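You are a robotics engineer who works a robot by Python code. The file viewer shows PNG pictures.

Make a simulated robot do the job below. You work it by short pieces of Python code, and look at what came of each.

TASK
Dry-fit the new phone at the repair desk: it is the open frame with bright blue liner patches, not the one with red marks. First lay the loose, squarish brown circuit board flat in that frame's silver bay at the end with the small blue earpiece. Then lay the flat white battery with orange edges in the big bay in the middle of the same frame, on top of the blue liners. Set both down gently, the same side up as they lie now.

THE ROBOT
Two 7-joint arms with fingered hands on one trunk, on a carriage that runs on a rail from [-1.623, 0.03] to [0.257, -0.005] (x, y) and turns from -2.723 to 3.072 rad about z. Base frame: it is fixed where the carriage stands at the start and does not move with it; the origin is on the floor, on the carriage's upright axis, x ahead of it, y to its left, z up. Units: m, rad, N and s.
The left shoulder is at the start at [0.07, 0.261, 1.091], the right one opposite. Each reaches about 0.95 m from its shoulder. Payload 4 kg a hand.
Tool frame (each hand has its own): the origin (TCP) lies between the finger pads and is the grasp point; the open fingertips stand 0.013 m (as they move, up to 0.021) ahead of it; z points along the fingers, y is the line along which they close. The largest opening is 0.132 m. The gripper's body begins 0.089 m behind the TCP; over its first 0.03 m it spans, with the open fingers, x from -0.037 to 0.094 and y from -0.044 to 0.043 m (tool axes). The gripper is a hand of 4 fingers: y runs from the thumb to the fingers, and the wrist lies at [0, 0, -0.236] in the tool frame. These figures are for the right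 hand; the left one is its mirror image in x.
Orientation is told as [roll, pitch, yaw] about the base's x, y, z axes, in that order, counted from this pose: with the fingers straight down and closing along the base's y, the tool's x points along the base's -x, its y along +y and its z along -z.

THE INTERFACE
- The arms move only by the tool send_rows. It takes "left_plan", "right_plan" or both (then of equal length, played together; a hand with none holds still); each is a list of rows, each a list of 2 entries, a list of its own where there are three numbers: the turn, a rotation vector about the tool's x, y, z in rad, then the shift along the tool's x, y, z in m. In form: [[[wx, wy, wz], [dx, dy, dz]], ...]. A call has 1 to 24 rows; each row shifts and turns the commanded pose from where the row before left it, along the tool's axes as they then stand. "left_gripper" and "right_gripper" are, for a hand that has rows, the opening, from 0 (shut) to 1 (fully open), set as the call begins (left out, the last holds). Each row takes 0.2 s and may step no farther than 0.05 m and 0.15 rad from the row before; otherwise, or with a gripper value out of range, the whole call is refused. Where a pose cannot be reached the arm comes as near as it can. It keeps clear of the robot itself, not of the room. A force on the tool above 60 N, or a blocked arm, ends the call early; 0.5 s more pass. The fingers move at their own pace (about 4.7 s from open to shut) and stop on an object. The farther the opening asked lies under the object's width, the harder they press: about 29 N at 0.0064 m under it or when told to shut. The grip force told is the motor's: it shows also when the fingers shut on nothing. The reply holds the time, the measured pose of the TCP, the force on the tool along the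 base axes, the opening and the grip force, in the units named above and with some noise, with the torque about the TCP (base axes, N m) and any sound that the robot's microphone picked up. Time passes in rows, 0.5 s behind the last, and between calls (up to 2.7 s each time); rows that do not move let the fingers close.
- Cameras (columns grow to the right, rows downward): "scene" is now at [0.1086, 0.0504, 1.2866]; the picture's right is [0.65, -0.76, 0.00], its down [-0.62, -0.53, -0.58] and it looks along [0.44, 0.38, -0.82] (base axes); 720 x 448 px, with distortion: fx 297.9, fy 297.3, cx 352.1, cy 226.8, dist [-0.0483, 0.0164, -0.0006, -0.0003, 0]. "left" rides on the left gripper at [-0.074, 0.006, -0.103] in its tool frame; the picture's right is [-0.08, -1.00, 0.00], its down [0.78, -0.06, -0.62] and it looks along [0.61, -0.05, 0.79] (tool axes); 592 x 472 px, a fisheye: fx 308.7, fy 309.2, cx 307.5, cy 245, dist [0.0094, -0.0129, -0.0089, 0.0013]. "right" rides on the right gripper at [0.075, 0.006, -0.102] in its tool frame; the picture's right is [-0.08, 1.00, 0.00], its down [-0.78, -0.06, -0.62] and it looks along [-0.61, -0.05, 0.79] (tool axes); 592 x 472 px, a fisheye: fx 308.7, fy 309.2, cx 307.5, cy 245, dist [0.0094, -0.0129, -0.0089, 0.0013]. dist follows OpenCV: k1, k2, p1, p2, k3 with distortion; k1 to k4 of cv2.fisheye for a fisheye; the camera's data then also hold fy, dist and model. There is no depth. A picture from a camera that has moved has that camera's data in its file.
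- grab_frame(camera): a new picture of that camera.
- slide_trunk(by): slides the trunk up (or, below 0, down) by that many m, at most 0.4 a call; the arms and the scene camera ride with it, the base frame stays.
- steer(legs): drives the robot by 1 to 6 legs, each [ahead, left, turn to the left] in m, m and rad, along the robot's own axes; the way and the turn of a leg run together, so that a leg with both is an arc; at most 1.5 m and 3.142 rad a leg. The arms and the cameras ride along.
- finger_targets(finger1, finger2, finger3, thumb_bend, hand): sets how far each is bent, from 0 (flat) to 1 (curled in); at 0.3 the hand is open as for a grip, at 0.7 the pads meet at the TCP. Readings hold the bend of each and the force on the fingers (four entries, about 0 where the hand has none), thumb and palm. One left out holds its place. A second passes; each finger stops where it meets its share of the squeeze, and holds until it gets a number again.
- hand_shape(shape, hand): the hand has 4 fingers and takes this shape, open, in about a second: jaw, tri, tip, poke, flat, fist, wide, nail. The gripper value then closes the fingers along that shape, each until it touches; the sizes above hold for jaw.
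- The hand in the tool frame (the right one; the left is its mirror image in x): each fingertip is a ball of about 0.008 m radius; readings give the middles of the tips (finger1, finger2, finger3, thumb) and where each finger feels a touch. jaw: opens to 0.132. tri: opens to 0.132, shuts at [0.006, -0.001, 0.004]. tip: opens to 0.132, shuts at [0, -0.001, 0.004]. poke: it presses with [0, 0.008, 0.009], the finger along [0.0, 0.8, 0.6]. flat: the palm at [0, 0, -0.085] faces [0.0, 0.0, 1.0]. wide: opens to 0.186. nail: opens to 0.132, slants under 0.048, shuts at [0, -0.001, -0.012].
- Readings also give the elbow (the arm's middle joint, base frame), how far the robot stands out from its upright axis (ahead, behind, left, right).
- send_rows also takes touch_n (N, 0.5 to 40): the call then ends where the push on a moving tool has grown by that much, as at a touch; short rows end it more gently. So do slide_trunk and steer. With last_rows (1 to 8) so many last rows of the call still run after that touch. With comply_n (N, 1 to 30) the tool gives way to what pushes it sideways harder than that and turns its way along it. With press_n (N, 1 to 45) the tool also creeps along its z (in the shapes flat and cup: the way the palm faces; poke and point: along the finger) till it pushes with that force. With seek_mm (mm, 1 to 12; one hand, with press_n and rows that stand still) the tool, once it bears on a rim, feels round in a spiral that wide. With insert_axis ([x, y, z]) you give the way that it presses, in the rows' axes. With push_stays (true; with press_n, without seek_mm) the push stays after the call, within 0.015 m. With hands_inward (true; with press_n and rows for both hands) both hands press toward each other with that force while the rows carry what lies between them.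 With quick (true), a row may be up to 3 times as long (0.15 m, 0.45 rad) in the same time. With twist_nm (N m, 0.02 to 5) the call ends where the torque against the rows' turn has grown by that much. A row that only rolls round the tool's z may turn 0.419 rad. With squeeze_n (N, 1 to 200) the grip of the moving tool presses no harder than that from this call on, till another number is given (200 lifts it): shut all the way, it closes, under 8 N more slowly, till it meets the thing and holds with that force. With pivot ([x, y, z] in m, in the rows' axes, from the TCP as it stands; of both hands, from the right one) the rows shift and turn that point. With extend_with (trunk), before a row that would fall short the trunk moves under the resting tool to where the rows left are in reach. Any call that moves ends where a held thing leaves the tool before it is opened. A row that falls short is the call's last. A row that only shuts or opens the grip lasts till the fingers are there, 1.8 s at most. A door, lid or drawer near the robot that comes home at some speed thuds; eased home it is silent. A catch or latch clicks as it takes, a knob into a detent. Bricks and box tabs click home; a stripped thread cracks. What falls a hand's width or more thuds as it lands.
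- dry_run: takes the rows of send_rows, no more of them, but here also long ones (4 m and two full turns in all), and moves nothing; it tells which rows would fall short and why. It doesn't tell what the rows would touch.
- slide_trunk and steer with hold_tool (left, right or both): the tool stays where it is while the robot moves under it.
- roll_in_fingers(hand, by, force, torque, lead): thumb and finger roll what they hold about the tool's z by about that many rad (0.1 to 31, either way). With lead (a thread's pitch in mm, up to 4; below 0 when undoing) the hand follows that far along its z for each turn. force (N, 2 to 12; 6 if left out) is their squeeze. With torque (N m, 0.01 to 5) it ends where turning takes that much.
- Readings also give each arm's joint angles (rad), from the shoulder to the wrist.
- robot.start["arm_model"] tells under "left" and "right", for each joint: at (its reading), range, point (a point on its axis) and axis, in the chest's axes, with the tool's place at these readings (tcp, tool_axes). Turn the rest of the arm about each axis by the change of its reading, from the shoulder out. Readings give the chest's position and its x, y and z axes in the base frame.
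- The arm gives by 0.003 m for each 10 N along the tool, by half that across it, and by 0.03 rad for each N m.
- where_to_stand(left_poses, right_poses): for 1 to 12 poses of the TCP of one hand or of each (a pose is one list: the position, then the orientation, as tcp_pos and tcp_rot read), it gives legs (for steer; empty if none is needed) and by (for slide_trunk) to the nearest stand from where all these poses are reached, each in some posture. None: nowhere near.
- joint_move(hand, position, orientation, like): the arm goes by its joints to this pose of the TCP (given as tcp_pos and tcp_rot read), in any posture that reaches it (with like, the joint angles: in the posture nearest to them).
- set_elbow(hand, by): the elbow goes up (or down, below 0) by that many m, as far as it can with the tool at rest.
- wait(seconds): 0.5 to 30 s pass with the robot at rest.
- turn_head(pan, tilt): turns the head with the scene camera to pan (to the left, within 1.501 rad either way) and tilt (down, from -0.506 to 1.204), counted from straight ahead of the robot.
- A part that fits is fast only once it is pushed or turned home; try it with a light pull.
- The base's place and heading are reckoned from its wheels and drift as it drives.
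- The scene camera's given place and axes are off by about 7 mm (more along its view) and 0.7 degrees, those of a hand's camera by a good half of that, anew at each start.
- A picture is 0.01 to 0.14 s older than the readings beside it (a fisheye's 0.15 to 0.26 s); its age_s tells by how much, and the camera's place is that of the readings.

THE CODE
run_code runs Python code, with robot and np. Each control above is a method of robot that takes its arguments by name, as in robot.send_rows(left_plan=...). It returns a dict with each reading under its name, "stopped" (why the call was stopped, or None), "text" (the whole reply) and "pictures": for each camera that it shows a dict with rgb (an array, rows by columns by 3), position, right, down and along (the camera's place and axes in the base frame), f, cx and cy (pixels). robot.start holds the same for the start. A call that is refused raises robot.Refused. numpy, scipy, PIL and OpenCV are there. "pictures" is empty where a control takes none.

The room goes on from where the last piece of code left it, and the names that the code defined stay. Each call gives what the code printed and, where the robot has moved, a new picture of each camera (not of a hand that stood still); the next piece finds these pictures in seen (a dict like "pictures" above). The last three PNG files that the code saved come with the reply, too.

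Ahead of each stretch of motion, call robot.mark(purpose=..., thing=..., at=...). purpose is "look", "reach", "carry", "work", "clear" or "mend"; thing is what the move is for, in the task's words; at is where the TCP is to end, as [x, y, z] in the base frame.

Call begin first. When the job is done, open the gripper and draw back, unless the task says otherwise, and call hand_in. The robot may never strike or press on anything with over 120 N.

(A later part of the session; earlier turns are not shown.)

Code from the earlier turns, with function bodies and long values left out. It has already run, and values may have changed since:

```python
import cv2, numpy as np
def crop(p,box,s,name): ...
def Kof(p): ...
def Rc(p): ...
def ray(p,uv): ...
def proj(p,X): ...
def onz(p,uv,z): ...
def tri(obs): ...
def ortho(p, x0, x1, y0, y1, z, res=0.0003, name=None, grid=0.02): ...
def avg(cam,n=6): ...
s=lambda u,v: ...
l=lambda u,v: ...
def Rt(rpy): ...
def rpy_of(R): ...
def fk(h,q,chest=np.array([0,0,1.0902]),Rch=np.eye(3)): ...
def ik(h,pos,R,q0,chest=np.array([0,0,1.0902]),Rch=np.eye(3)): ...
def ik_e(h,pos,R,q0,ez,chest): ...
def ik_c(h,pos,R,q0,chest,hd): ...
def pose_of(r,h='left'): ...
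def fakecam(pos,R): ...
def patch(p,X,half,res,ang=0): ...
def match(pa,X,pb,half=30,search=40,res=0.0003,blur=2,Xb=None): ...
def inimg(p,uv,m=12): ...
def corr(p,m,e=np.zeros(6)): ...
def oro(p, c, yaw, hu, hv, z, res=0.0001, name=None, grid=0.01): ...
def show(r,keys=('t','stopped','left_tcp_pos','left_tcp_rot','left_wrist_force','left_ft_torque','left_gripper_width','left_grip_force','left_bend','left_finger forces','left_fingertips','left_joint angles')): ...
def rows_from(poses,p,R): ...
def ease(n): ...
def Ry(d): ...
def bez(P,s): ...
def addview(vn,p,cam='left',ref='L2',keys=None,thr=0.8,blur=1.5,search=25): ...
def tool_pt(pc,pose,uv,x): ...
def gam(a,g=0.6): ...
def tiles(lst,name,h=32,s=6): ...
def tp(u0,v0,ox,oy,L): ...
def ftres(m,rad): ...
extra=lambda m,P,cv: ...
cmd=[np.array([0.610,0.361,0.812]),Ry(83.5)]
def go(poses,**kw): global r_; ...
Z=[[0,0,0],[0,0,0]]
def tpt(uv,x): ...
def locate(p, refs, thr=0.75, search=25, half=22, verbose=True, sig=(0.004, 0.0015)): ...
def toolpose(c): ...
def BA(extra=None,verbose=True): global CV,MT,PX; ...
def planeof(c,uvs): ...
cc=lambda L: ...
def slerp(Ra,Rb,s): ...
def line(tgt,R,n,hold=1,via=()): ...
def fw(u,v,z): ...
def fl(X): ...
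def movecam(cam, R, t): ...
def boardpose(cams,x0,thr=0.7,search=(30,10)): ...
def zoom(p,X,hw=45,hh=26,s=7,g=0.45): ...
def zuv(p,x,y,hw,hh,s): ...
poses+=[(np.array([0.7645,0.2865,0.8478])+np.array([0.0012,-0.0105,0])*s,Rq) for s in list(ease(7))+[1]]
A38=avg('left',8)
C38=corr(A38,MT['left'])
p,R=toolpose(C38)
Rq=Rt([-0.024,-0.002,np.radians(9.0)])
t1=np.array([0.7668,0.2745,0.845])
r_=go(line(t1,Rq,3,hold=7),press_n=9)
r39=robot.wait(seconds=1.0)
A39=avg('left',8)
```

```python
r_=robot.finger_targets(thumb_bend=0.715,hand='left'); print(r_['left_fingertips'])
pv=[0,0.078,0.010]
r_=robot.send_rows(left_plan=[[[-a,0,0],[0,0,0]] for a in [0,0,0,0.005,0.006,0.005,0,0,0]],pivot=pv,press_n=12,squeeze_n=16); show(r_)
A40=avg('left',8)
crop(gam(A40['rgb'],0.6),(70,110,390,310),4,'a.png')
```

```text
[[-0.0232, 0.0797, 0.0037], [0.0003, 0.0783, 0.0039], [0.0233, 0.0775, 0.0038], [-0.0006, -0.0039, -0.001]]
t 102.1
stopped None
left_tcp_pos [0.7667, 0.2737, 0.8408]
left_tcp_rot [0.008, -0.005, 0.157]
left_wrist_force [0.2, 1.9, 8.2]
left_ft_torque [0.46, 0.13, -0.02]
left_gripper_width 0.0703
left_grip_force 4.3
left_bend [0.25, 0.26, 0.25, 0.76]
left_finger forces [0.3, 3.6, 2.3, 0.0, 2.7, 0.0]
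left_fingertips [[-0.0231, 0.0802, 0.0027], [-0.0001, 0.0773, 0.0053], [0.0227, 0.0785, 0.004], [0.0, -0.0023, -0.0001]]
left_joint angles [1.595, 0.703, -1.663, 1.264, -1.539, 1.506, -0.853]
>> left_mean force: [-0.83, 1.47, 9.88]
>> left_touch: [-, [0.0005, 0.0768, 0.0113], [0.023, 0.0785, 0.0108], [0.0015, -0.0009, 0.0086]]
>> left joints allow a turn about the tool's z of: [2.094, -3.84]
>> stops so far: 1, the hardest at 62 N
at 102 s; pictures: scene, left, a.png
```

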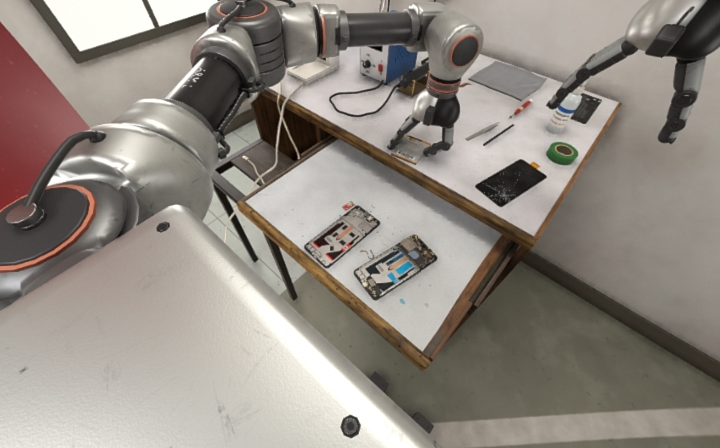

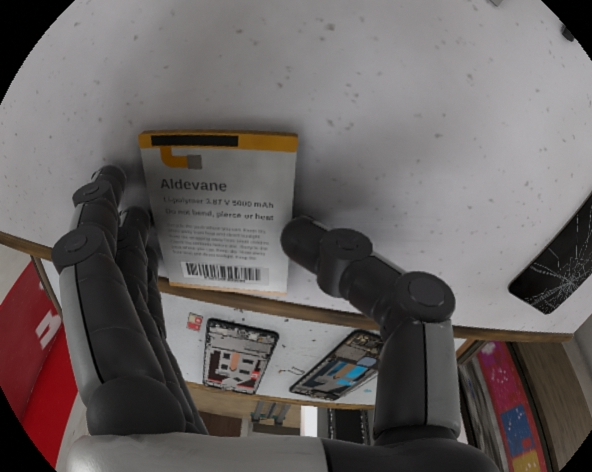

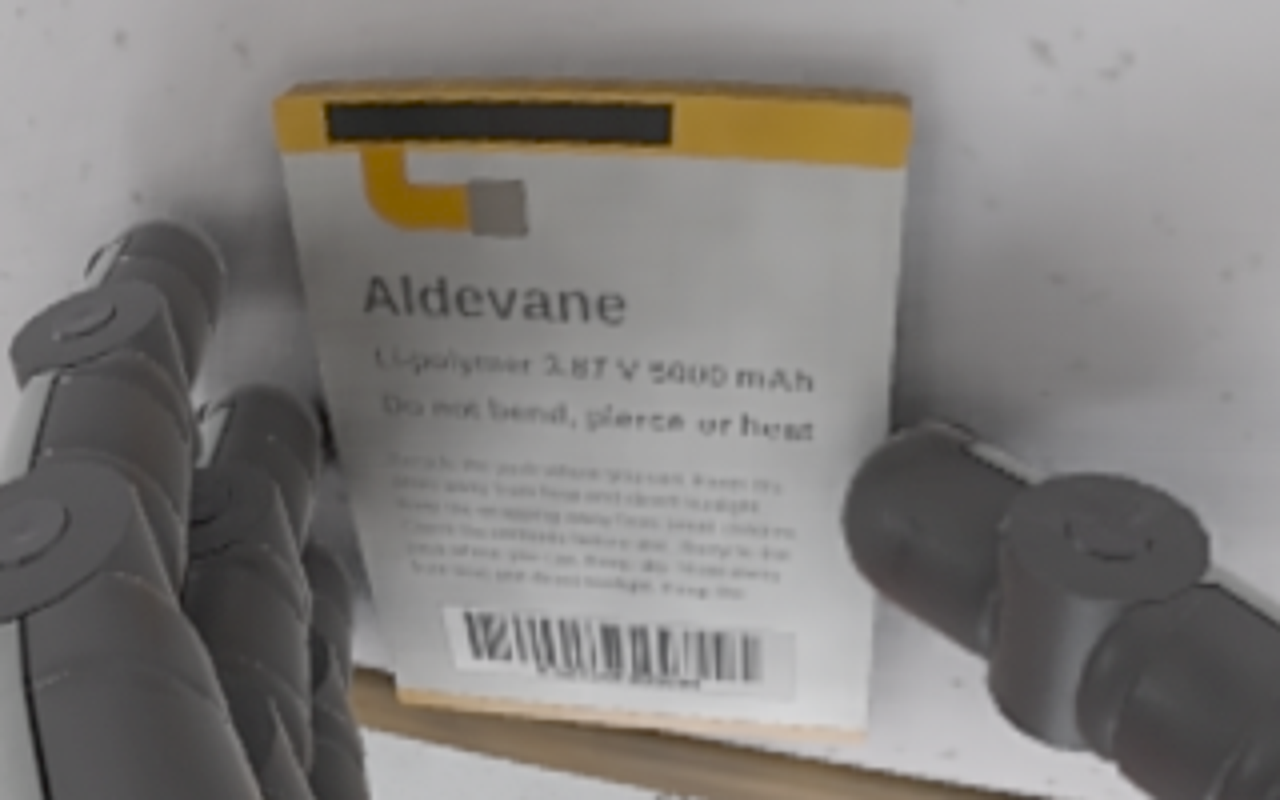

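```python
r_=robot.finger_targets(finger1=0.34,finger2=0.34,finger3=0.34,hand='left'); show(r_)
r41=robot.wait(seconds=1.0); show(r41)
A41=avg('left',8)
crop(gam(A41['rgb'],0.6),(70,110,390,310),4,'a.png')
```

```text
t 103.4
stopped None
left_tcp_pos [0.7656, 0.2755, 0.8421]
left_tcp_rot [-0.005, -0.006, 0.159]
left_wrist_force [-0.2, 4.2, 12.4]
left_ft_torque [0.07, 0.02, 0.01]
left_gripper_width 0.0704
left_grip_force 6.0
left_bend [0.29, 0.23, 0.22, 0.69]
left_finger forces [0.7, 0.1, 0.0, 0.1, 11.6, 0.1]
left_fingertips [[-0.0234, 0.0755, 0.0047], [0.0006, 0.0819, 0.0018], [0.0228, 0.0821, 0.0022], [-0.0001, -0.0064, 0.0002]]
left_joint angles [1.593, 0.714, -1.658, 1.269, -1.532, 1.499, -0.859]
>> left_mean force: [-0.15, 4.3, 10.9]
>> left_touch: [[-0.0233, 0.0746, 0.0111], -, -, [0.0029, -0.0048, 0.01]]
>> stops so far: 1, the hardest at 62 N
t 104.4
stopped None
left_tcp_pos [0.7666, 0.2733, 0.841]
left_tcp_rot [0.0, -0.008, 0.157]
left_wrist_force [-1.7, 0.8, 9.2]
left_ft_torque [0.35, -0.02, 0.01]
left_gripper_width 0.0681
left_grip_force 4.6
left_bend [0.31, 0.23, 0.22, 0.78]
left_finger forces [4.7, 0.1, 0.0, 0.1, 4.2, 0.0]
left_fingertips [[-0.0224, 0.073, 0.0039], [0.0006, 0.0819, 0.0018], [0.0228, 0.0821, 0.0022], [0.0, -0.0076, -0.0007]]
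left_joint angles [1.593, 0.709, -1.66, 1.269, -1.538, 1.499, -0.855]
>> left_mean force: [-0.34, 0.3, 11.65]
>> left_touch: [[-0.0215, 0.0768, 0.0097], -, -, [0.0043, -0.0064, 0.0095]]
>> stops so far: 1, the hardest at 62 N
at 104 s; pictures: scene, a.png
```

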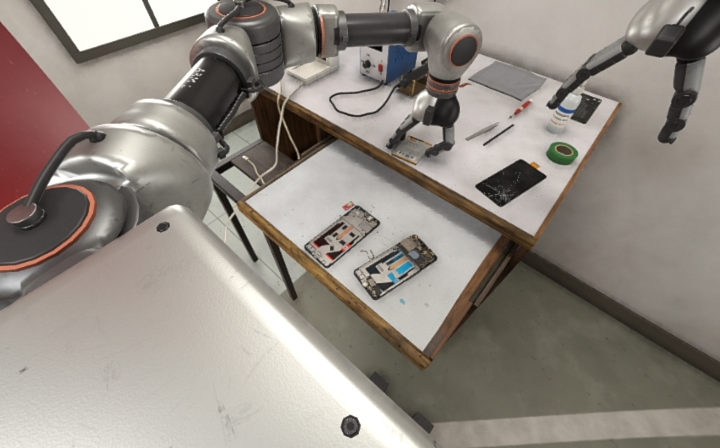

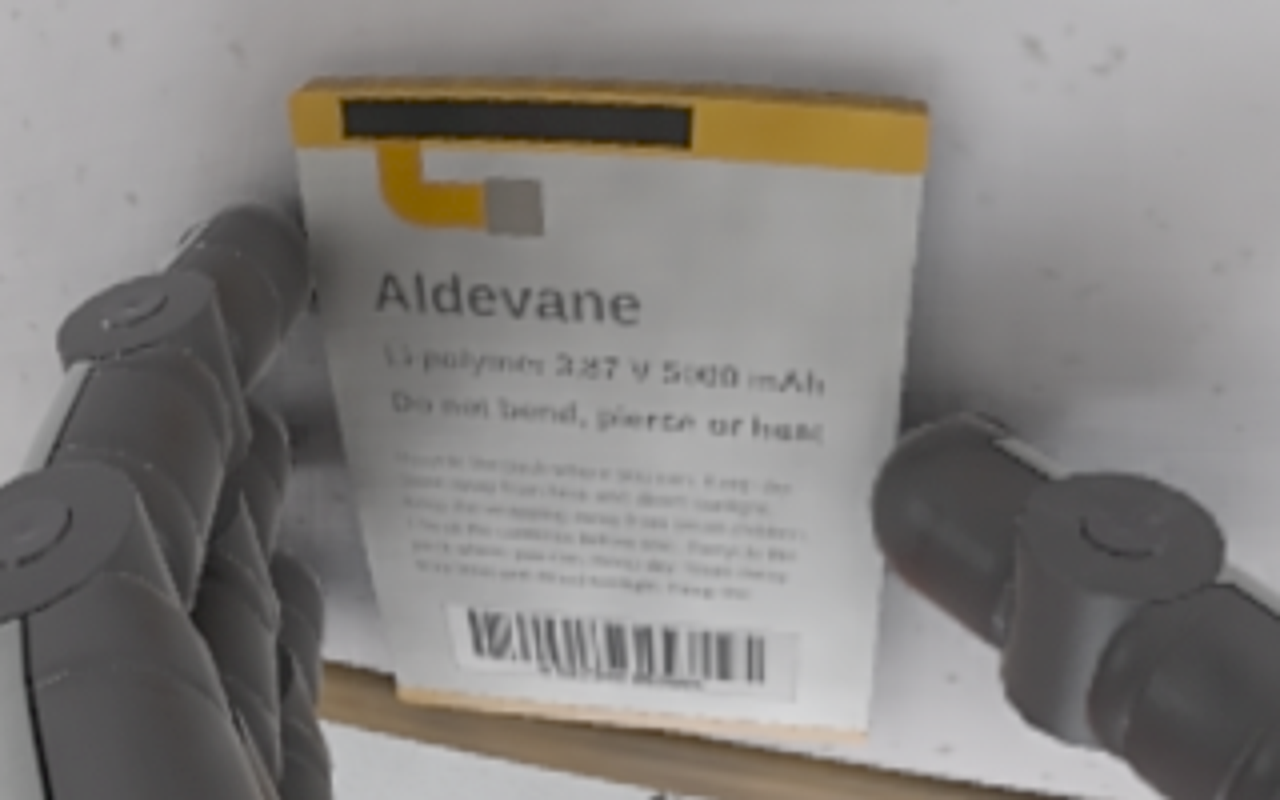

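```python
robot.mark(purpose="mend",thing="battery",at=[0.767,0.270,0.842])
cmd[:]=[np.array([0.7666,0.2742,0.838]),Rt([-0.008,-0.002,np.radians(9.0)])]
Rq=Rt([0.02,-0.002,np.radians(8.0)])
r_=go(line([0.7672,0.2695,0.843],Rq,4,hold=0,via=[[0.7666,0.2742,0.844]]),squeeze_n=200)
r_=robot.finger_targets(finger1=0.225,finger2=0.225,finger3=0.225,thumb_bend=0.755,hand='left'); show(r_)
r42=robot.wait(seconds=0.5); show(r42)
A42=avg('left',8); C42=corr(A42,MT['left']); p,R=toolpose(C42); print(p,np.degrees(rpy_of(R)))
oro(C42,p[:2]+0.04*R[:2,1],np.degrees(rpy_of(R)[2]),0.06,0.06,0.835,res=0.000125,name='a.png');
```

```text
t 105.6
stopped stopped in row 3 (left hand): the held thing left the tool; the commanded pose is now the measured one
left_tcp_pos [0.7687, 0.2721, 0.845]
left_tcp_rot [0.004, -0.001, 0.147]
left_wrist_force [0.1, 0.9, -0.2]
left_ft_torque [0.02, 0.03, 0.0]
left_gripper_width 0.0742
left_grip_force 0.1
left_bend [0.31, 0.23, 0.22, 0.65]
left_finger forces [0.1, 0.0, 0.1, 0.0, 0.0, 0.0]
left_fingertips [[-0.0233, 0.0718, 0.0038], [0.0006, 0.0819, 0.0018], [0.0228, 0.0821, 0.0022], [0.0006, -0.0143, 0.0012]]
left_joint angles [1.6, 0.702, -1.658, 1.26, -1.531, 1.513, -0.864]
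>> left joints allow a turn about the tool's z of: [2.094, -3.84]
>> stops so far: 1, the hardest at 62 N
>> stopped in row 3 (left hand): the held thing left the tool; the commanded pose is now the measured one
t 106.7
stopped None
left_tcp_pos [0.7684, 0.2719, 0.8451]
left_tcp_rot [0.003, -0.001, 0.147]
left_wrist_force [0.0, -0.2, -1.3]
left_ft_torque [0.02, -0.02, 0.0]
left_gripper_width 0.0716
left_grip_force 0.0
left_bend [0.23, 0.22, 0.22, 0.74]
left_finger forces [0.0, 0.1, 0.0, 0.1, 0.0, 0.0]
left_fingertips [[-0.0234, 0.0813, 0.0022], [0.0, 0.0829, 0.0014], [0.0228, 0.0821, 0.0022], [0.0006, -0.0015, 0.0]]
left_joint angles [1.6, 0.7, -1.658, 1.26, -1.531, 1.513, -0.866]
>> left_mean force: [-0.1, 0.08, 0.04]
>> stops so far: 1, the hardest at 62 N
t 107.2
stopped None
left_tcp_pos [0.7685, 0.272, 0.8451]
left_tcp_rot [0.003, -0.001, 0.147]
left_wrist_force [0.6, 0.3, 0.7]
left_ft_torque [0.02, -0.01, 0.0]
left_gripper_width 0.0717
left_grip_force 0.0
left_bend [0.22, 0.22, 0.22, 0.74]
left_finger forces [0.1, 0.0, 0.0, 0.0, 0.0, 0.0]
left_fingertips [[-0.0229, 0.0819, 0.0016], [0.0004, 0.0836, 0.0016], [0.0228, 0.0821, 0.0022], [0.0006, -0.0015, 0.0]]
left_joint angles [1.6, 0.702, -1.658, 1.26, -1.531, 1.513, -0.866]
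>> left_mean force: [0.2, 0.12, 0.01]
>> stops so far: 1, the hardest at 62 N
[0.7674 0.2717 0.8436] [ 0.1207 -0.0325  8.4022]
at 107 s; pictures: scene, left, a.png
```

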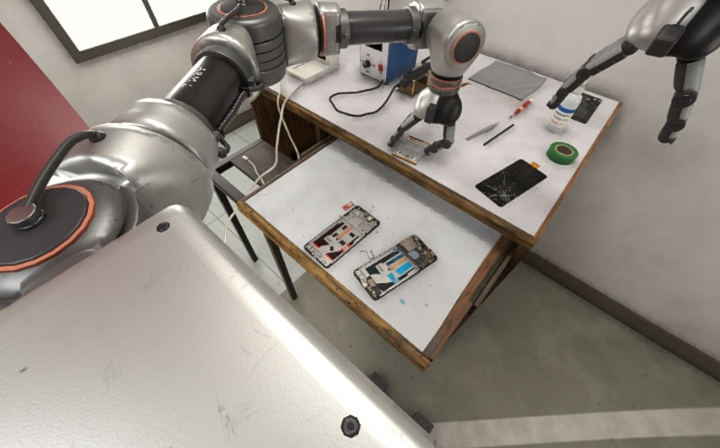

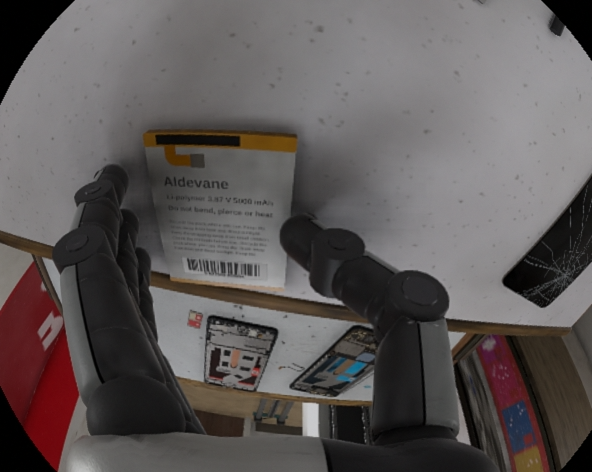

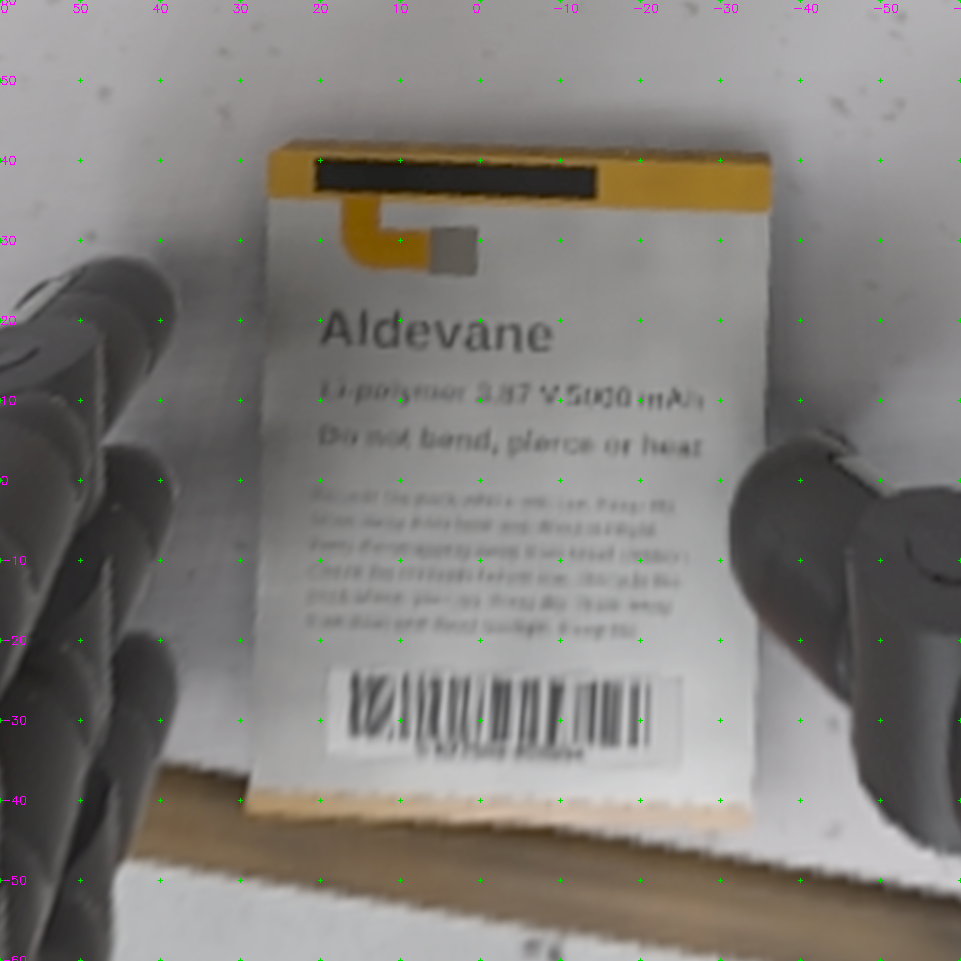

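```python
cmd[:]=[np.array([0.7682,0.272,0.8447]),Rt([0.003,-0.001,0.147])]
Rq=Rt([-0.008,0.003,np.radians(7.0)])
r_=go(line([0.7672,0.272,0.8428],Rq,3,hold=0),touch_n=4)
r_=robot.finger_targets(finger1=0.30,finger2=0.30,finger3=0.30,hand='left'); show(r_)
r43=robot.send_rows(left_plan=[Z]*8,press_n=12); show(r43)
A43=avg('left',8)
crop(gam(A43['rgb'],0.6),(70,110,390,310),4,'a.png')
```

```text
t 108.2
stopped None
left_tcp_pos [0.7661, 0.2708, 0.8424]
left_tcp_rot [-0.01, -0.001, 0.121]
left_wrist_force [-0.3, 0.8, 0.5]
left_ft_torque [-0.01, 0.0, 0.0]
left_gripper_width 0.0717
left_grip_force 0.0
left_bend [0.22, 0.22, 0.22, 0.74]
left_finger forces [0.0, 0.0, 0.0, 0.0, 0.0, 0.0]
left_fingertips [[-0.0229, 0.0819, 0.0016], [0.0004, 0.0836, 0.0016], [0.0228, 0.0821, 0.0022], [0.0006, -0.0015, 0.0]]
left_joint angles [1.593, 0.709, -1.653, 1.265, -1.525, 1.506, -0.894]
>> left joints allow a turn about the tool's z of: [2.094, -3.84]
>> stops so far: 1, the hardest at 62 N
t 109.5
stopped None
left_tcp_pos [0.7667, 0.2712, 0.8437]
left_tcp_rot [-0.008, 0.001, 0.12]
left_wrist_force [0.3, 0.1, 1.4]
left_ft_torque [0.03, 0.0, -0.01]
left_gripper_width 0.0633
left_grip_force 0.7
left_bend [0.3, 0.3, 0.31, 0.76]
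left_finger forces [0.1, 0.2, 0.3, 0.0, 0.3, 0.0]
left_fingertips [[-0.0229, 0.0743, 0.0049], [-0.0003, 0.0741, 0.0049], [0.0234, 0.0731, 0.0067], [0.0009, -0.0014, -0.0012]]
left_joint angles [1.595, 0.707, -1.655, 1.265, -1.525, 1.508, -0.894]
>> left_mean force: [-0.28, 0.36, 0.6]
>> left_touch: [-, -, [0.0232, 0.0735, 0.0128], -]
>> stops so far: 1, the hardest at 62 N
t 111.6
stopped None
left_tcp_pos [0.7671, 0.2712, 0.8412]
left_tcp_rot [0.007, -0.001, 0.121]
left_wrist_force [-0.5, -2.0, 7.4]
left_ft_torque [0.58, 0.1, 0.07]
left_gripper_width 0.0662
left_grip_force 3.9
left_bend [0.29, 0.29, 0.29, 0.73]
left_finger forces [2.4, 3.3, 2.1, 0.0, 0.4, 0.0]
left_fingertips [[-0.0225, 0.0749, 0.0053], [0.0004, 0.0752, 0.0049], [0.0231, 0.0752, 0.0048], [-0.0005, -0.0035, -0.0011]]
left_joint angles [1.593, 0.7, -1.658, 1.262, -1.536, 1.51, -0.888]
>> left_mean force: [0.17, -0.45, 10.05]
>> left_touch: [[-0.0231, 0.0752, 0.0108], [0.0003, 0.0746, 0.0113], [0.0232, 0.075, 0.0114], [0.0001, 0.0025, 0.0058]]
>> left joints allow a turn about the tool's z of: [2.094, -3.84]
>> stops so far: 1, the hardest at 62 N
at 112 s; pictures: scene, left, a.png
```

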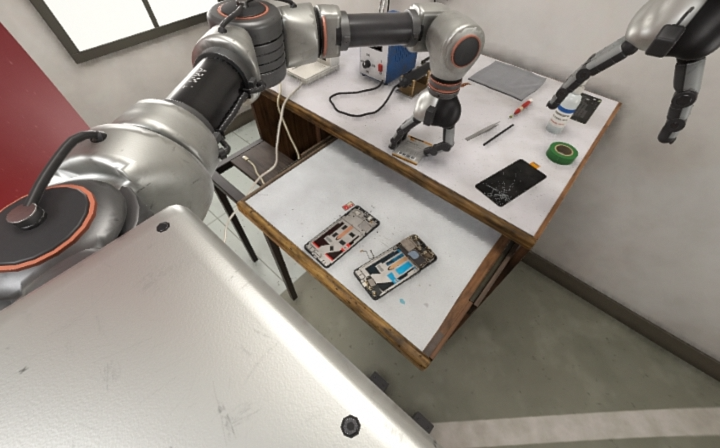

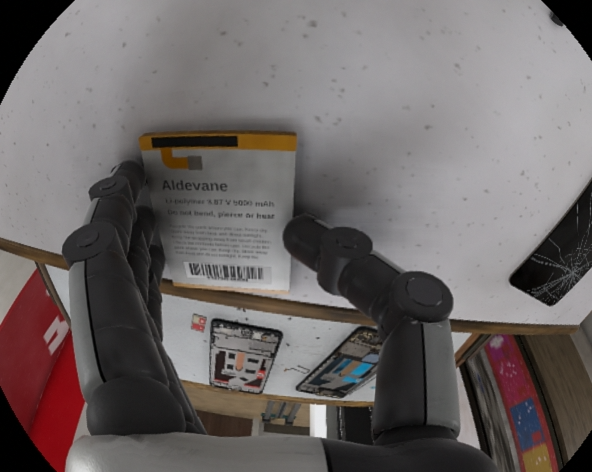

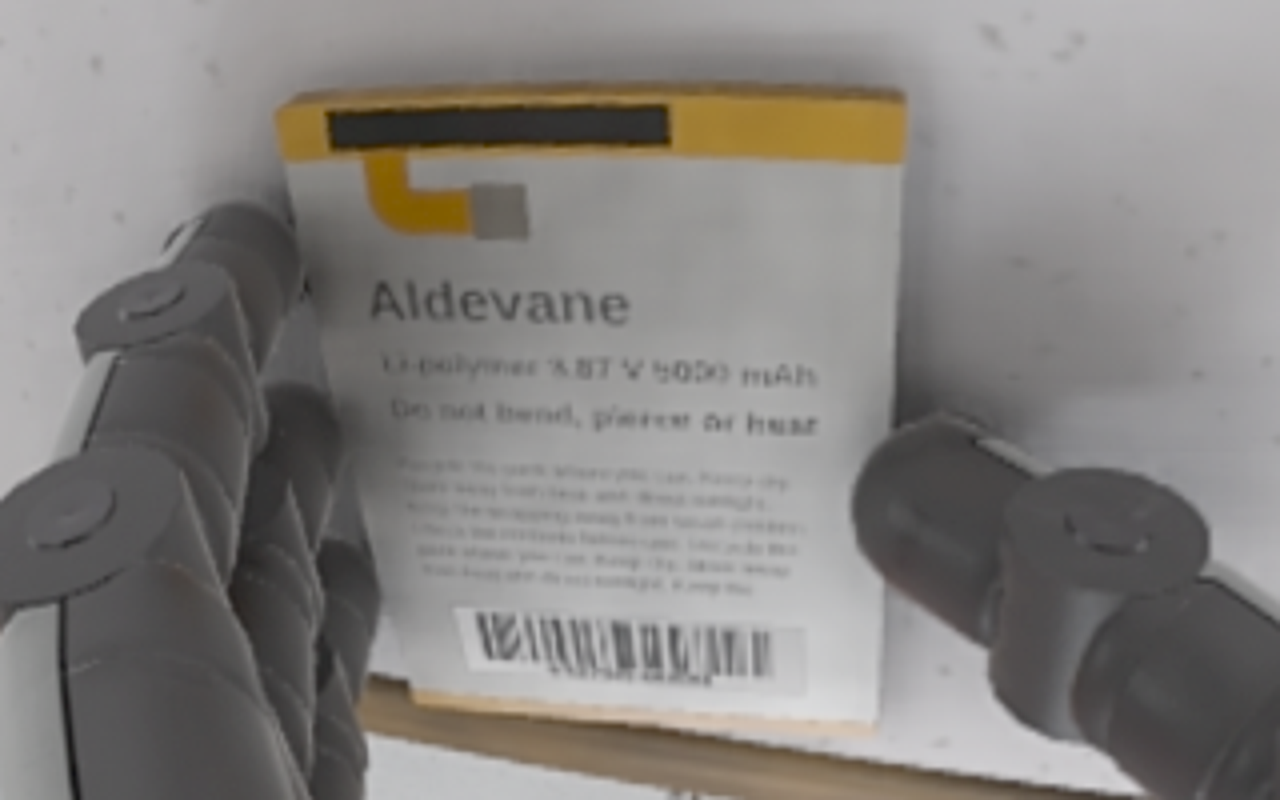

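```python
r_=robot.finger_targets(finger1=0.35,finger2=0.35,finger3=0.35,hand='left'); show(r_)
A44=avg('left',4); crop(gam(A44['rgb'],0.6),(70,110,390,310),4,'b.png')
ft=np.array(r_['left_fingertips'])
if ft[:3,1].max()<0.077:
    r45=robot.send_rows(left_plan=[[[-a,0,0],[0,0,0]] for a in [0.01,0.014,0.016,0.018,0.018,0.018,0.012,0,0]],pivot=[0,0,0.010],press_n=10); show(r45)
    A45=avg('left',8)
    crop(gam(A45['rgb'],0.6),(70,110,390,310),4,'a.png')
```

```text
t 113.0
stopped None
left_tcp_pos [0.7661, 0.273, 0.8439]
left_tcp_rot [0.0, -0.003, 0.122]
left_wrist_force [-0.3, 4.8, 16.5]
left_ft_torque [0.49, 0.11, 0.02]
left_gripper_width 0.0576
left_grip_force 15.7
left_bend [0.37, 0.36, 0.36, 0.75]
left_finger forces [4.9, 5.6, 5.2, 0.1, 16.4, 0.1]
left_fingertips [[-0.0229, 0.0634, 0.006], [-0.0002, 0.0642, 0.0052], [0.0234, 0.0642, 0.0062], [0.0001, -0.006, 0.0004]]
left_joint angles [1.595, 0.705, -1.655, 1.264, -1.534, 1.511, -0.892]
>> left_mean force: [-0.21, 2.78, 12.05]
>> left_touch: [[-0.0228, 0.0573, 0.0088], [0.001, 0.0626, 0.0107], [0.0239, 0.0632, 0.0115], [-0.0017, -0.0051, 0.0102]]
>> stops so far: 1, the hardest at 62 N
t 115.0
stopped stopped in row 8 (left hand): the held thing left the tool; the commanded pose is now the measured one
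left_tcp_pos [0.7676, 0.27, 0.8415]
left_tcp_rot [0.082, -0.002, 0.123]
left_wrist_force [0.6, 0.1, -0.5]
left_ft_torque [0.05, 0.02, -0.02]
left_gripper_width 0.0534
left_grip_force 1.3
left_bend [0.34, 0.34, 0.34, 0.79]
left_finger forces [0.1, 0.2, 0.2, 0.1, 0.4, 0.1]
left_fingertips [[-0.0223, 0.0674, 0.0055], [-0.0002, 0.0677, 0.0049], [0.0233, 0.0675, 0.0051], [-0.0001, 0.0032, -0.003]]
left_joint angles [1.616, 0.661, -1.684, 1.255, -1.574, 1.552, -0.853]
>> left_touch: [-, -, -, [0.0056, 0.0045, 0.0089]]
>> left joints allow a turn about the tool's z of: [2.094, -3.84]
>> stops so far: 1, the hardest at 62 N
>> stopped in row 8 (left hand): the held thing left the tool; the commanded pose is now the measured one
at 115 s; pictures: scene, left, b.png, a.png
```

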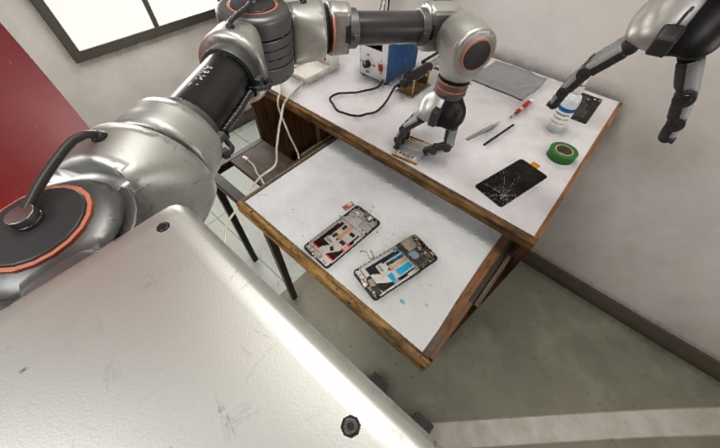

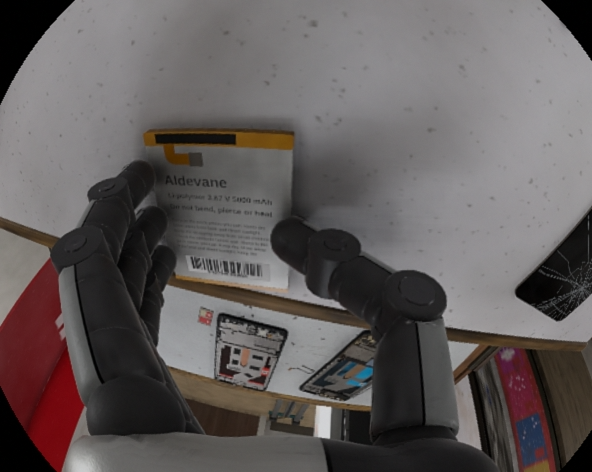

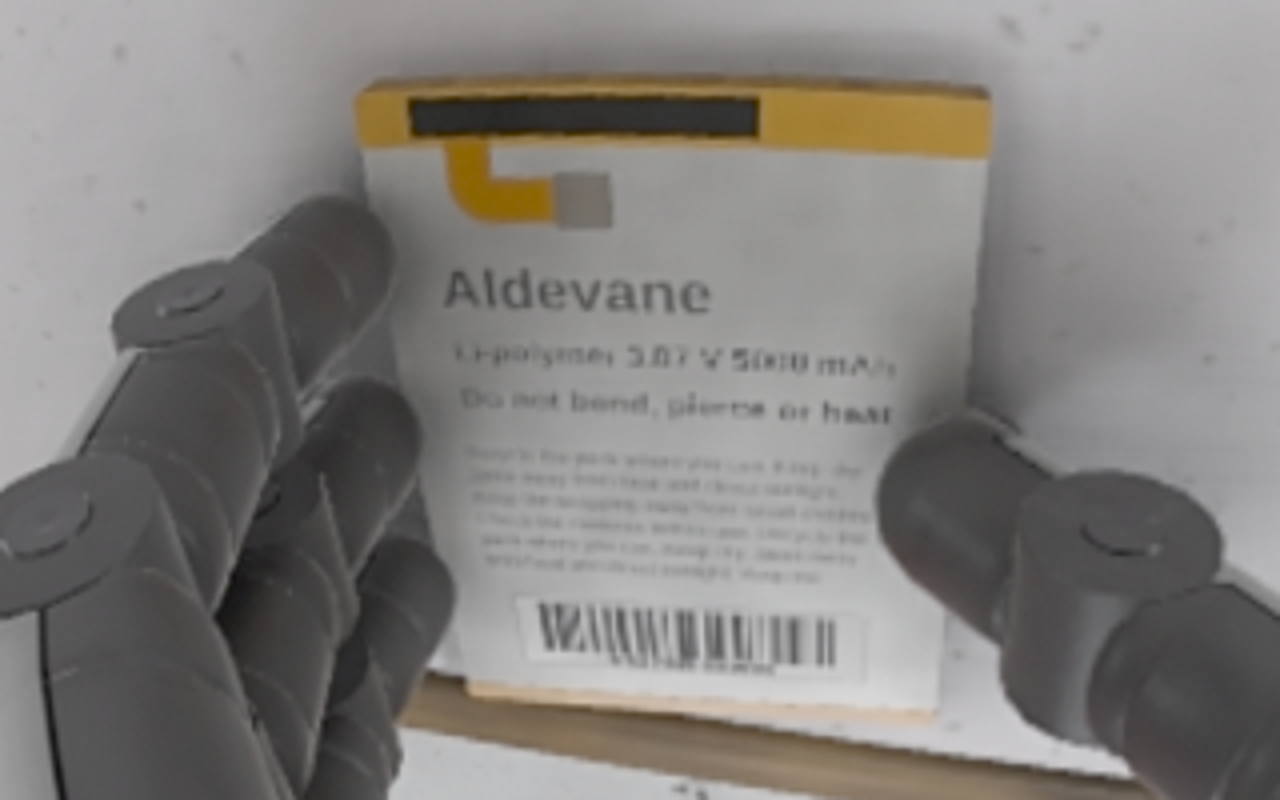

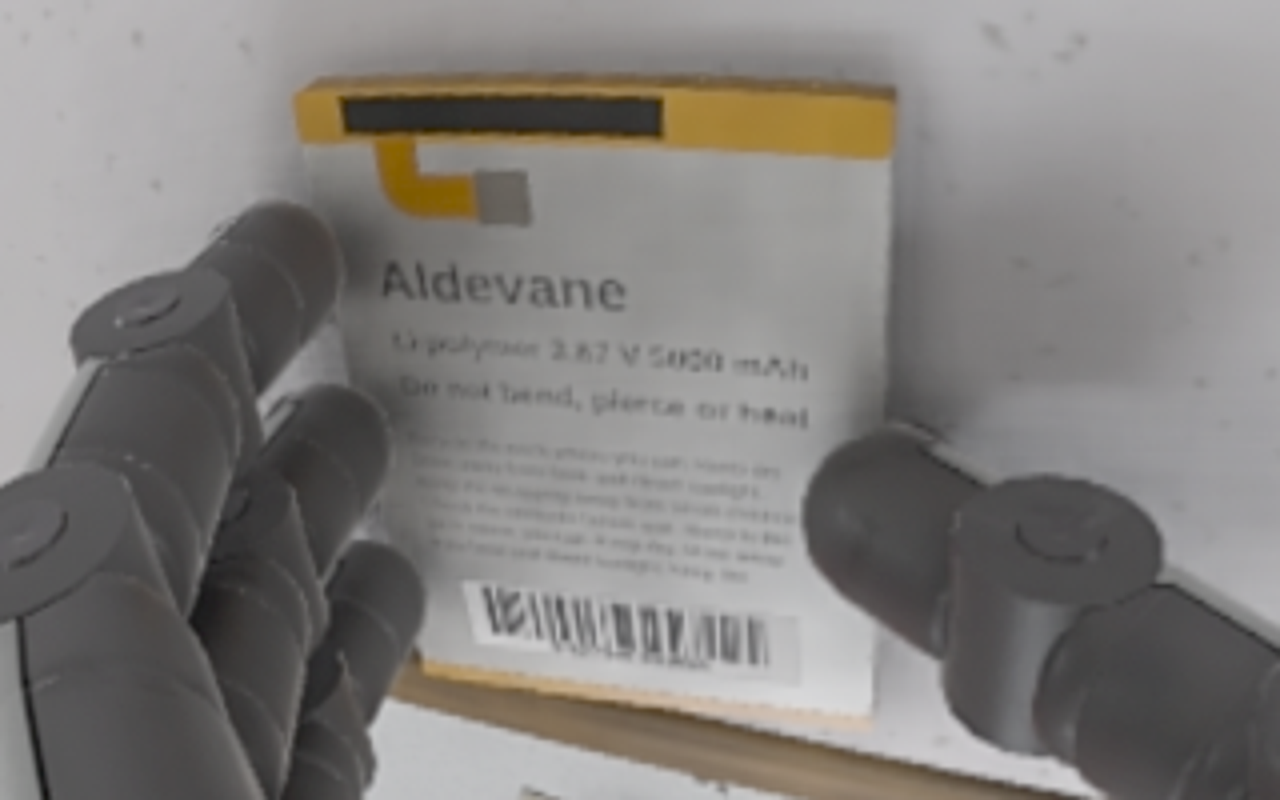

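```python
robot.mark(purpose="mend",thing="battery",at=[0.762,0.305,0.843])
cmd[:]=[np.array([0.7674,0.270,0.8415]),Rt([0.082,-0.002,0.123])]
Rq=Rt([0.0,0.0,np.radians(7.0)])
r_=go(line([0.7625,0.305,0.857],Rq,6,hold=0,via=[[0.767,0.272,0.86]]))
if r_['stopped'] is None:
    r_=robot.hand_shape(shape='nail',hand='left')
    P_=[(np.array([0.7625,0.305,z]),Rq) for z in [0.857]*2+list(np.linspace(0.857,0.851,12))+[0.849,0.846,0.844,0.843,0.843,0.843]]
    r46=go(P_,left_gripper=0.0555/0.132,touch_n=3)
    A46=avg('left',8); C46=corr(A46,MT['left']); p,R=toolpose(C46); print(p,np.degrees(rpy_of(R)))
    oro(C46,p[:2],np.degrees(rpy_of(R)[2]),0.055,0.055,0.835,res=0.000125,name='a.png');
```

```text
t 116.7
stopped None
left_tcp_pos [0.7627, 0.3053, 0.8558]
left_tcp_rot [0.001, 0.001, 0.121]
left_wrist_force [-0.6, -0.3, 0.2]
left_ft_torque [0.01, 0.0, 0.0]
left_gripper_width 0.052
left_grip_force 0.0
left_bend [0.35, 0.35, 0.35, 0.78]
left_finger forces [0.0, 0.0, 0.0, 0.0, 0.0, 0.1]
left_fingertips [[-0.0228, 0.0655, 0.0053], [-0.0002, 0.0677, 0.0049], [0.0227, 0.065, 0.0046], [0.0, 0.0035, -0.0046]]
left_joint angles [1.614, 0.77, -1.646, 1.278, -1.529, 1.539, -0.942]
>> left joints allow a turn about the tool's z of: [1.92, -3.84]
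>> stops so far: 1, the hardest at 62 N
t 123.3
stopped None
left_tcp_pos [0.761, 0.3051, 0.8441]
left_tcp_rot [0.003, 0.001, 0.123]
left_wrist_force [-0.1, 0.2, 0.2]
left_ft_torque [0.02, 0.0, 0.01]
left_gripper_width 0.0555
left_grip_force 0.0
left_bend [0.01, 0.55, 0.02, 0.42]
left_finger forces [0.0, 0.0, 0.0, 0.0, 0.1, 0.0]
left_fingertips [[-0.023, 0.1035, -0.0123], [0.0001, 0.0358, -0.0065], [0.0234, 0.1026, -0.0116], [-0.0005, -0.0373, -0.0071]]
left_joint angles [1.595, 0.77, -1.649, 1.278, -1.538, 1.52, -0.941]
>> left_mean force: [-0.1, -0.14, 0.36]
>> left joints allow a turn about the tool's z of: [1.92, -3.84]
>> stops so far: 1, the hardest at 62 N
[0.762  0.3053 0.8442] [0.1852 0.1284 6.9102]
at 123 s; pictures: scene, left, a.png
```

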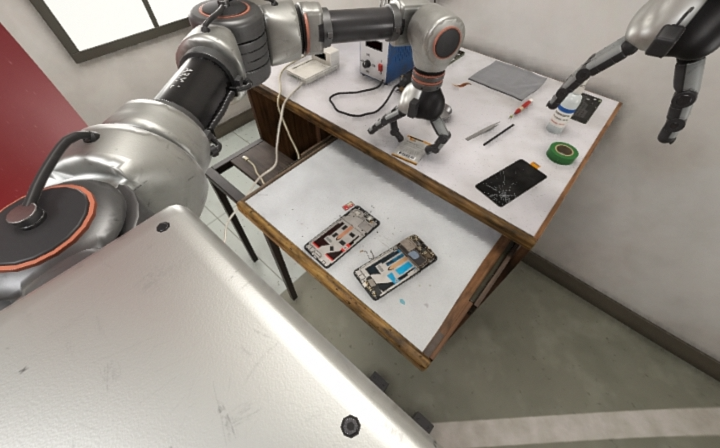

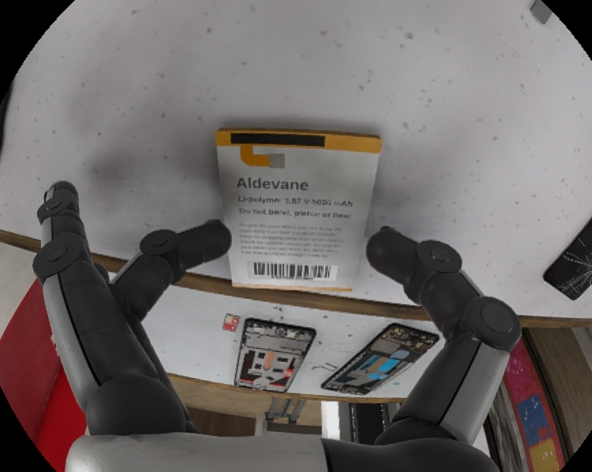

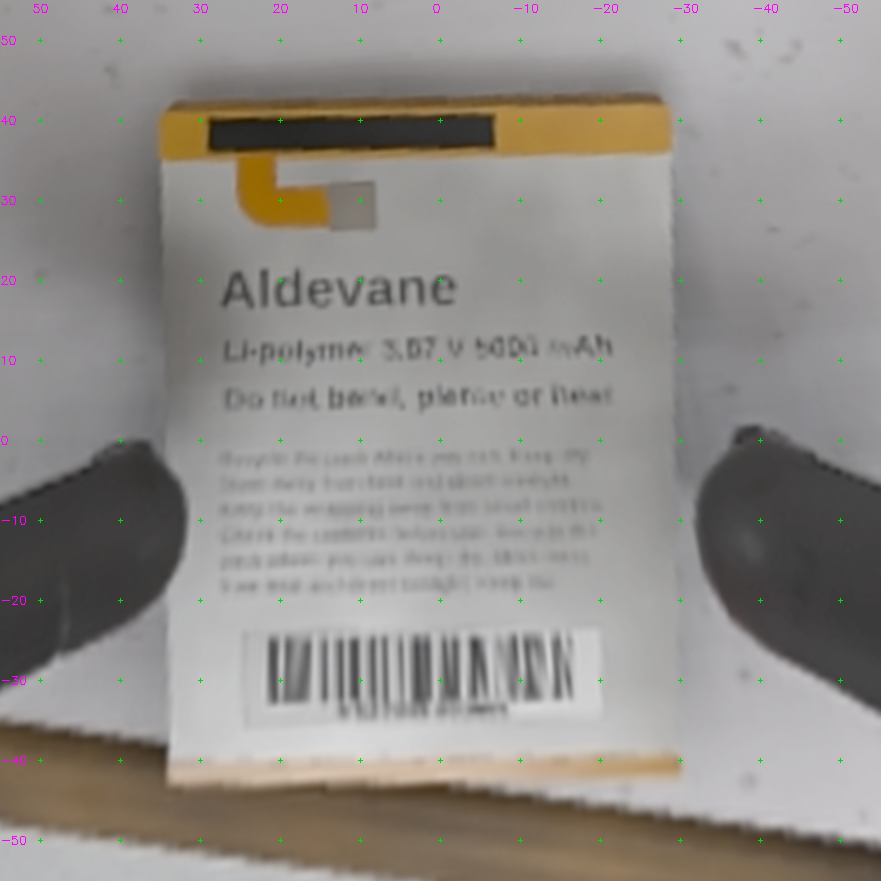

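```python
robot.mark(purpose="mend",thing="battery",at=[0.7615,0.3072,0.834])
Rq=Rt([0.0,0.0,np.radians(7.7)])
r_=go(line([0.7618,0.3072,0.8362],Rq,4,hold=9,via=[[0.7618,0.3072,0.842]]),press_n=7)
A47=avg('left',6); crop(gam(A47['rgb'],0.5),(180,190,420,280),5,'a.png')
ff=r_['left_finger forces']; T=r_['left_touch']
if ff[1]>1 and ff[4]>1 and T[1][1]>0.030 and T[3][1]<-0.030:
    r48=robot.send_rows(left_plan=[Z]*7,press_n=8,squeeze_n=6,left_gripper=0.047/0.132); show(r48)
    A48=avg('left',6); crop(gam(A48['rgb'],0.5),(180,190,420,280),5,'b.png')
```

```text
t 126.2
stopped None
left_tcp_pos [0.7615, 0.3069, 0.8329]
left_tcp_rot [0.001, -0.002, 0.13]
left_wrist_force [0.2, 1.2, 7.2]
left_ft_torque [-0.08, -0.02, -0.02]
left_gripper_width 0.0559
left_grip_force 0.0
left_bend [0.01, 0.55, 0.02, 0.42]
left_finger forces [0.1, 3.6, 0.1, 0.0, 4.1, 0.1]
left_fingertips [[-0.023, 0.1035, -0.0123], [-0.0005, 0.0353, -0.0049], [0.0234, 0.1026, -0.0116], [-0.0005, -0.0373, -0.0071]]
left_joint angles [1.578, 0.775, -1.651, 1.279, -1.546, 1.501, -0.934]
>> left_mean force: [0.68, 1.02, 7.54]
>> left_touch: [-, [0.0001, 0.0325, -0.001], -, [-0.0001, -0.0341, 0.0018]]
>> left joints allow a turn about the tool's z of: [1.92, -3.84]
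>> stops so far: 1, the hardest at 62 N
t 127.8
stopped None
left_tcp_pos [0.7614, 0.3071, 0.8325]
left_tcp_rot [0.009, 0.0, 0.133]
left_wrist_force [-0.1, 2.1, 8.1]
left_ft_torque [0.32, 0.04, 0.01]
left_gripper_width 0.0549
left_grip_force 4.9
left_bend [0.15, 0.56, 0.15, 0.42]
left_finger forces [1.4, 4.8, 1.8, 0.0, 4.2, 0.1]
left_fingertips [[-0.0235, 0.0885, -0.0025], [0.0003, 0.0352, -0.0056], [0.0226, 0.0897, -0.0022], [0.0, -0.0374, -0.0082]]
left_joint angles [1.58, 0.771, -1.653, 1.278, -1.55, 1.504, -0.932]
>> left_mean force: [0.19, 1.5, 7.6]
>> left_touch: [[-0.0227, 0.0898, 0.0035], [0.0003, 0.0315, -0.0007], [0.023, 0.0884, 0.0033], [0.0, -0.0324, -0.0022]]
>> left joints allow a turn about the tool's z of: [1.92, -3.84]
>> stops so far: 1, the hardest at 62 N
at 128 s; pictures: scene, left, a.png, b.png
```

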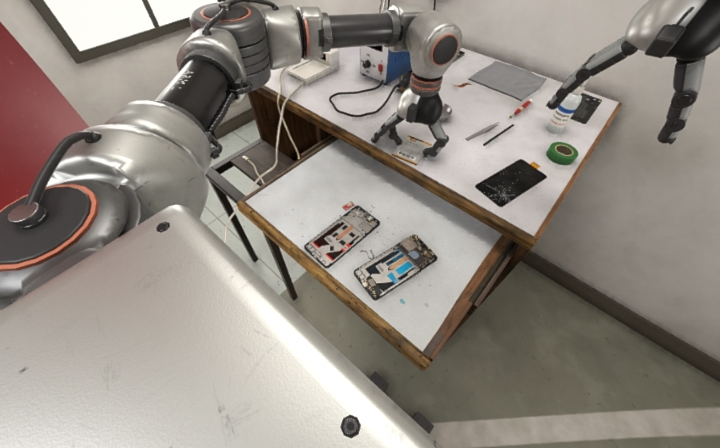

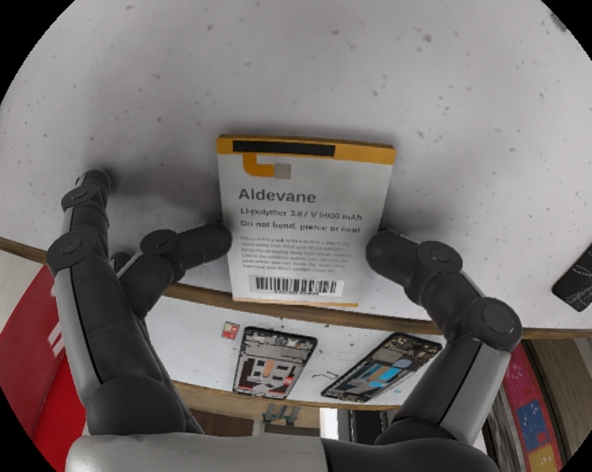

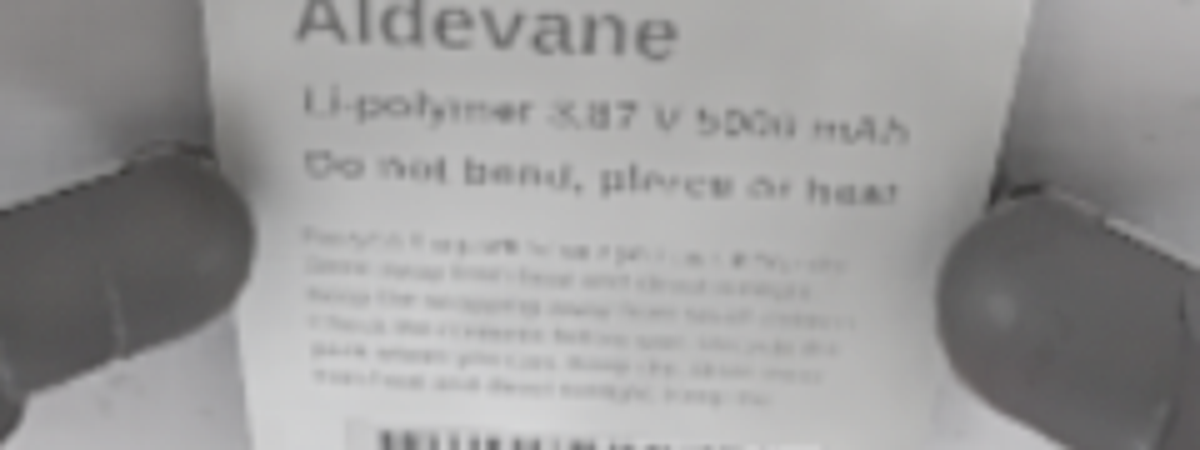

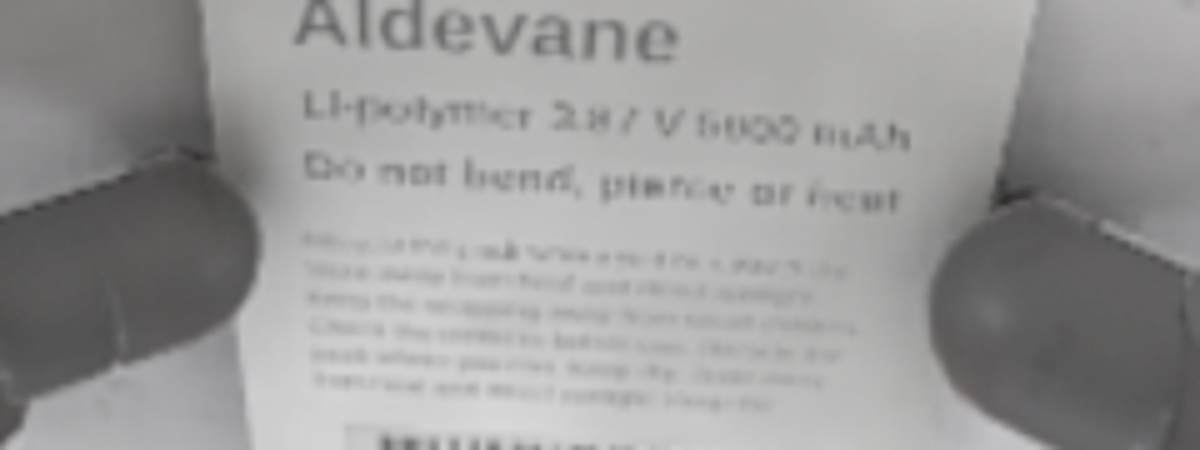

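```python
robot.mark(purpose="carry",thing="battery",at=[0.7618,0.3072,0.839])
cmd[0]=np.array([0.7618,0.3072,0.830])
r49=go([(cmd[0]+[0,0,d],Rq) for d in [0.0005,0.001,0.0015,0.002,0.0025,0.003,0.0036,0.0043,0.0052,0.0064,0.0077,0.009,0.009,0.009]])
A49=avg('left',8); crop(gam(A49['rgb'],0.5),(180,190,420,280),5,'b.png')
```

```text
t 130.6
stopped None
left_tcp_pos [0.7605, 0.3082, 0.8387]
left_tcp_rot [0.008, 0.002, 0.133]
left_wrist_force [-0.6, 0.9, 0.6]
left_ft_torque [0.12, 0.04, 0.05]
left_gripper_width 0.0541
left_grip_force 6.0
left_bend [0.22, 0.57, 0.23, 0.42]
left_finger forces [0.8, 4.9, 0.8, 0.0, 4.8, 0.0]
left_fingertips [[-0.0222, 0.0823, 0.0022], [-0.0005, 0.0335, -0.0056], [0.0229, 0.0818, 0.0022], [0.0001, -0.036, -0.0086]]
left_joint angles [1.587, 0.775, -1.648, 1.283, -1.546, 1.517, -0.932]
>> left_mean force: [0.08, 0.94, 0.79]
>> left_touch: [[-0.0226, 0.0817, 0.009], [-0.0001, 0.031, 0.0023], [0.023, 0.0817, 0.0087], [-0.0007, -0.0321, 0.0015]]
>> left joints allow a turn about the tool's z of: [1.92, -3.84]
>> stops so far: 1, the hardest at 62 N
at 131 s; pictures: scene, left, b.png
```

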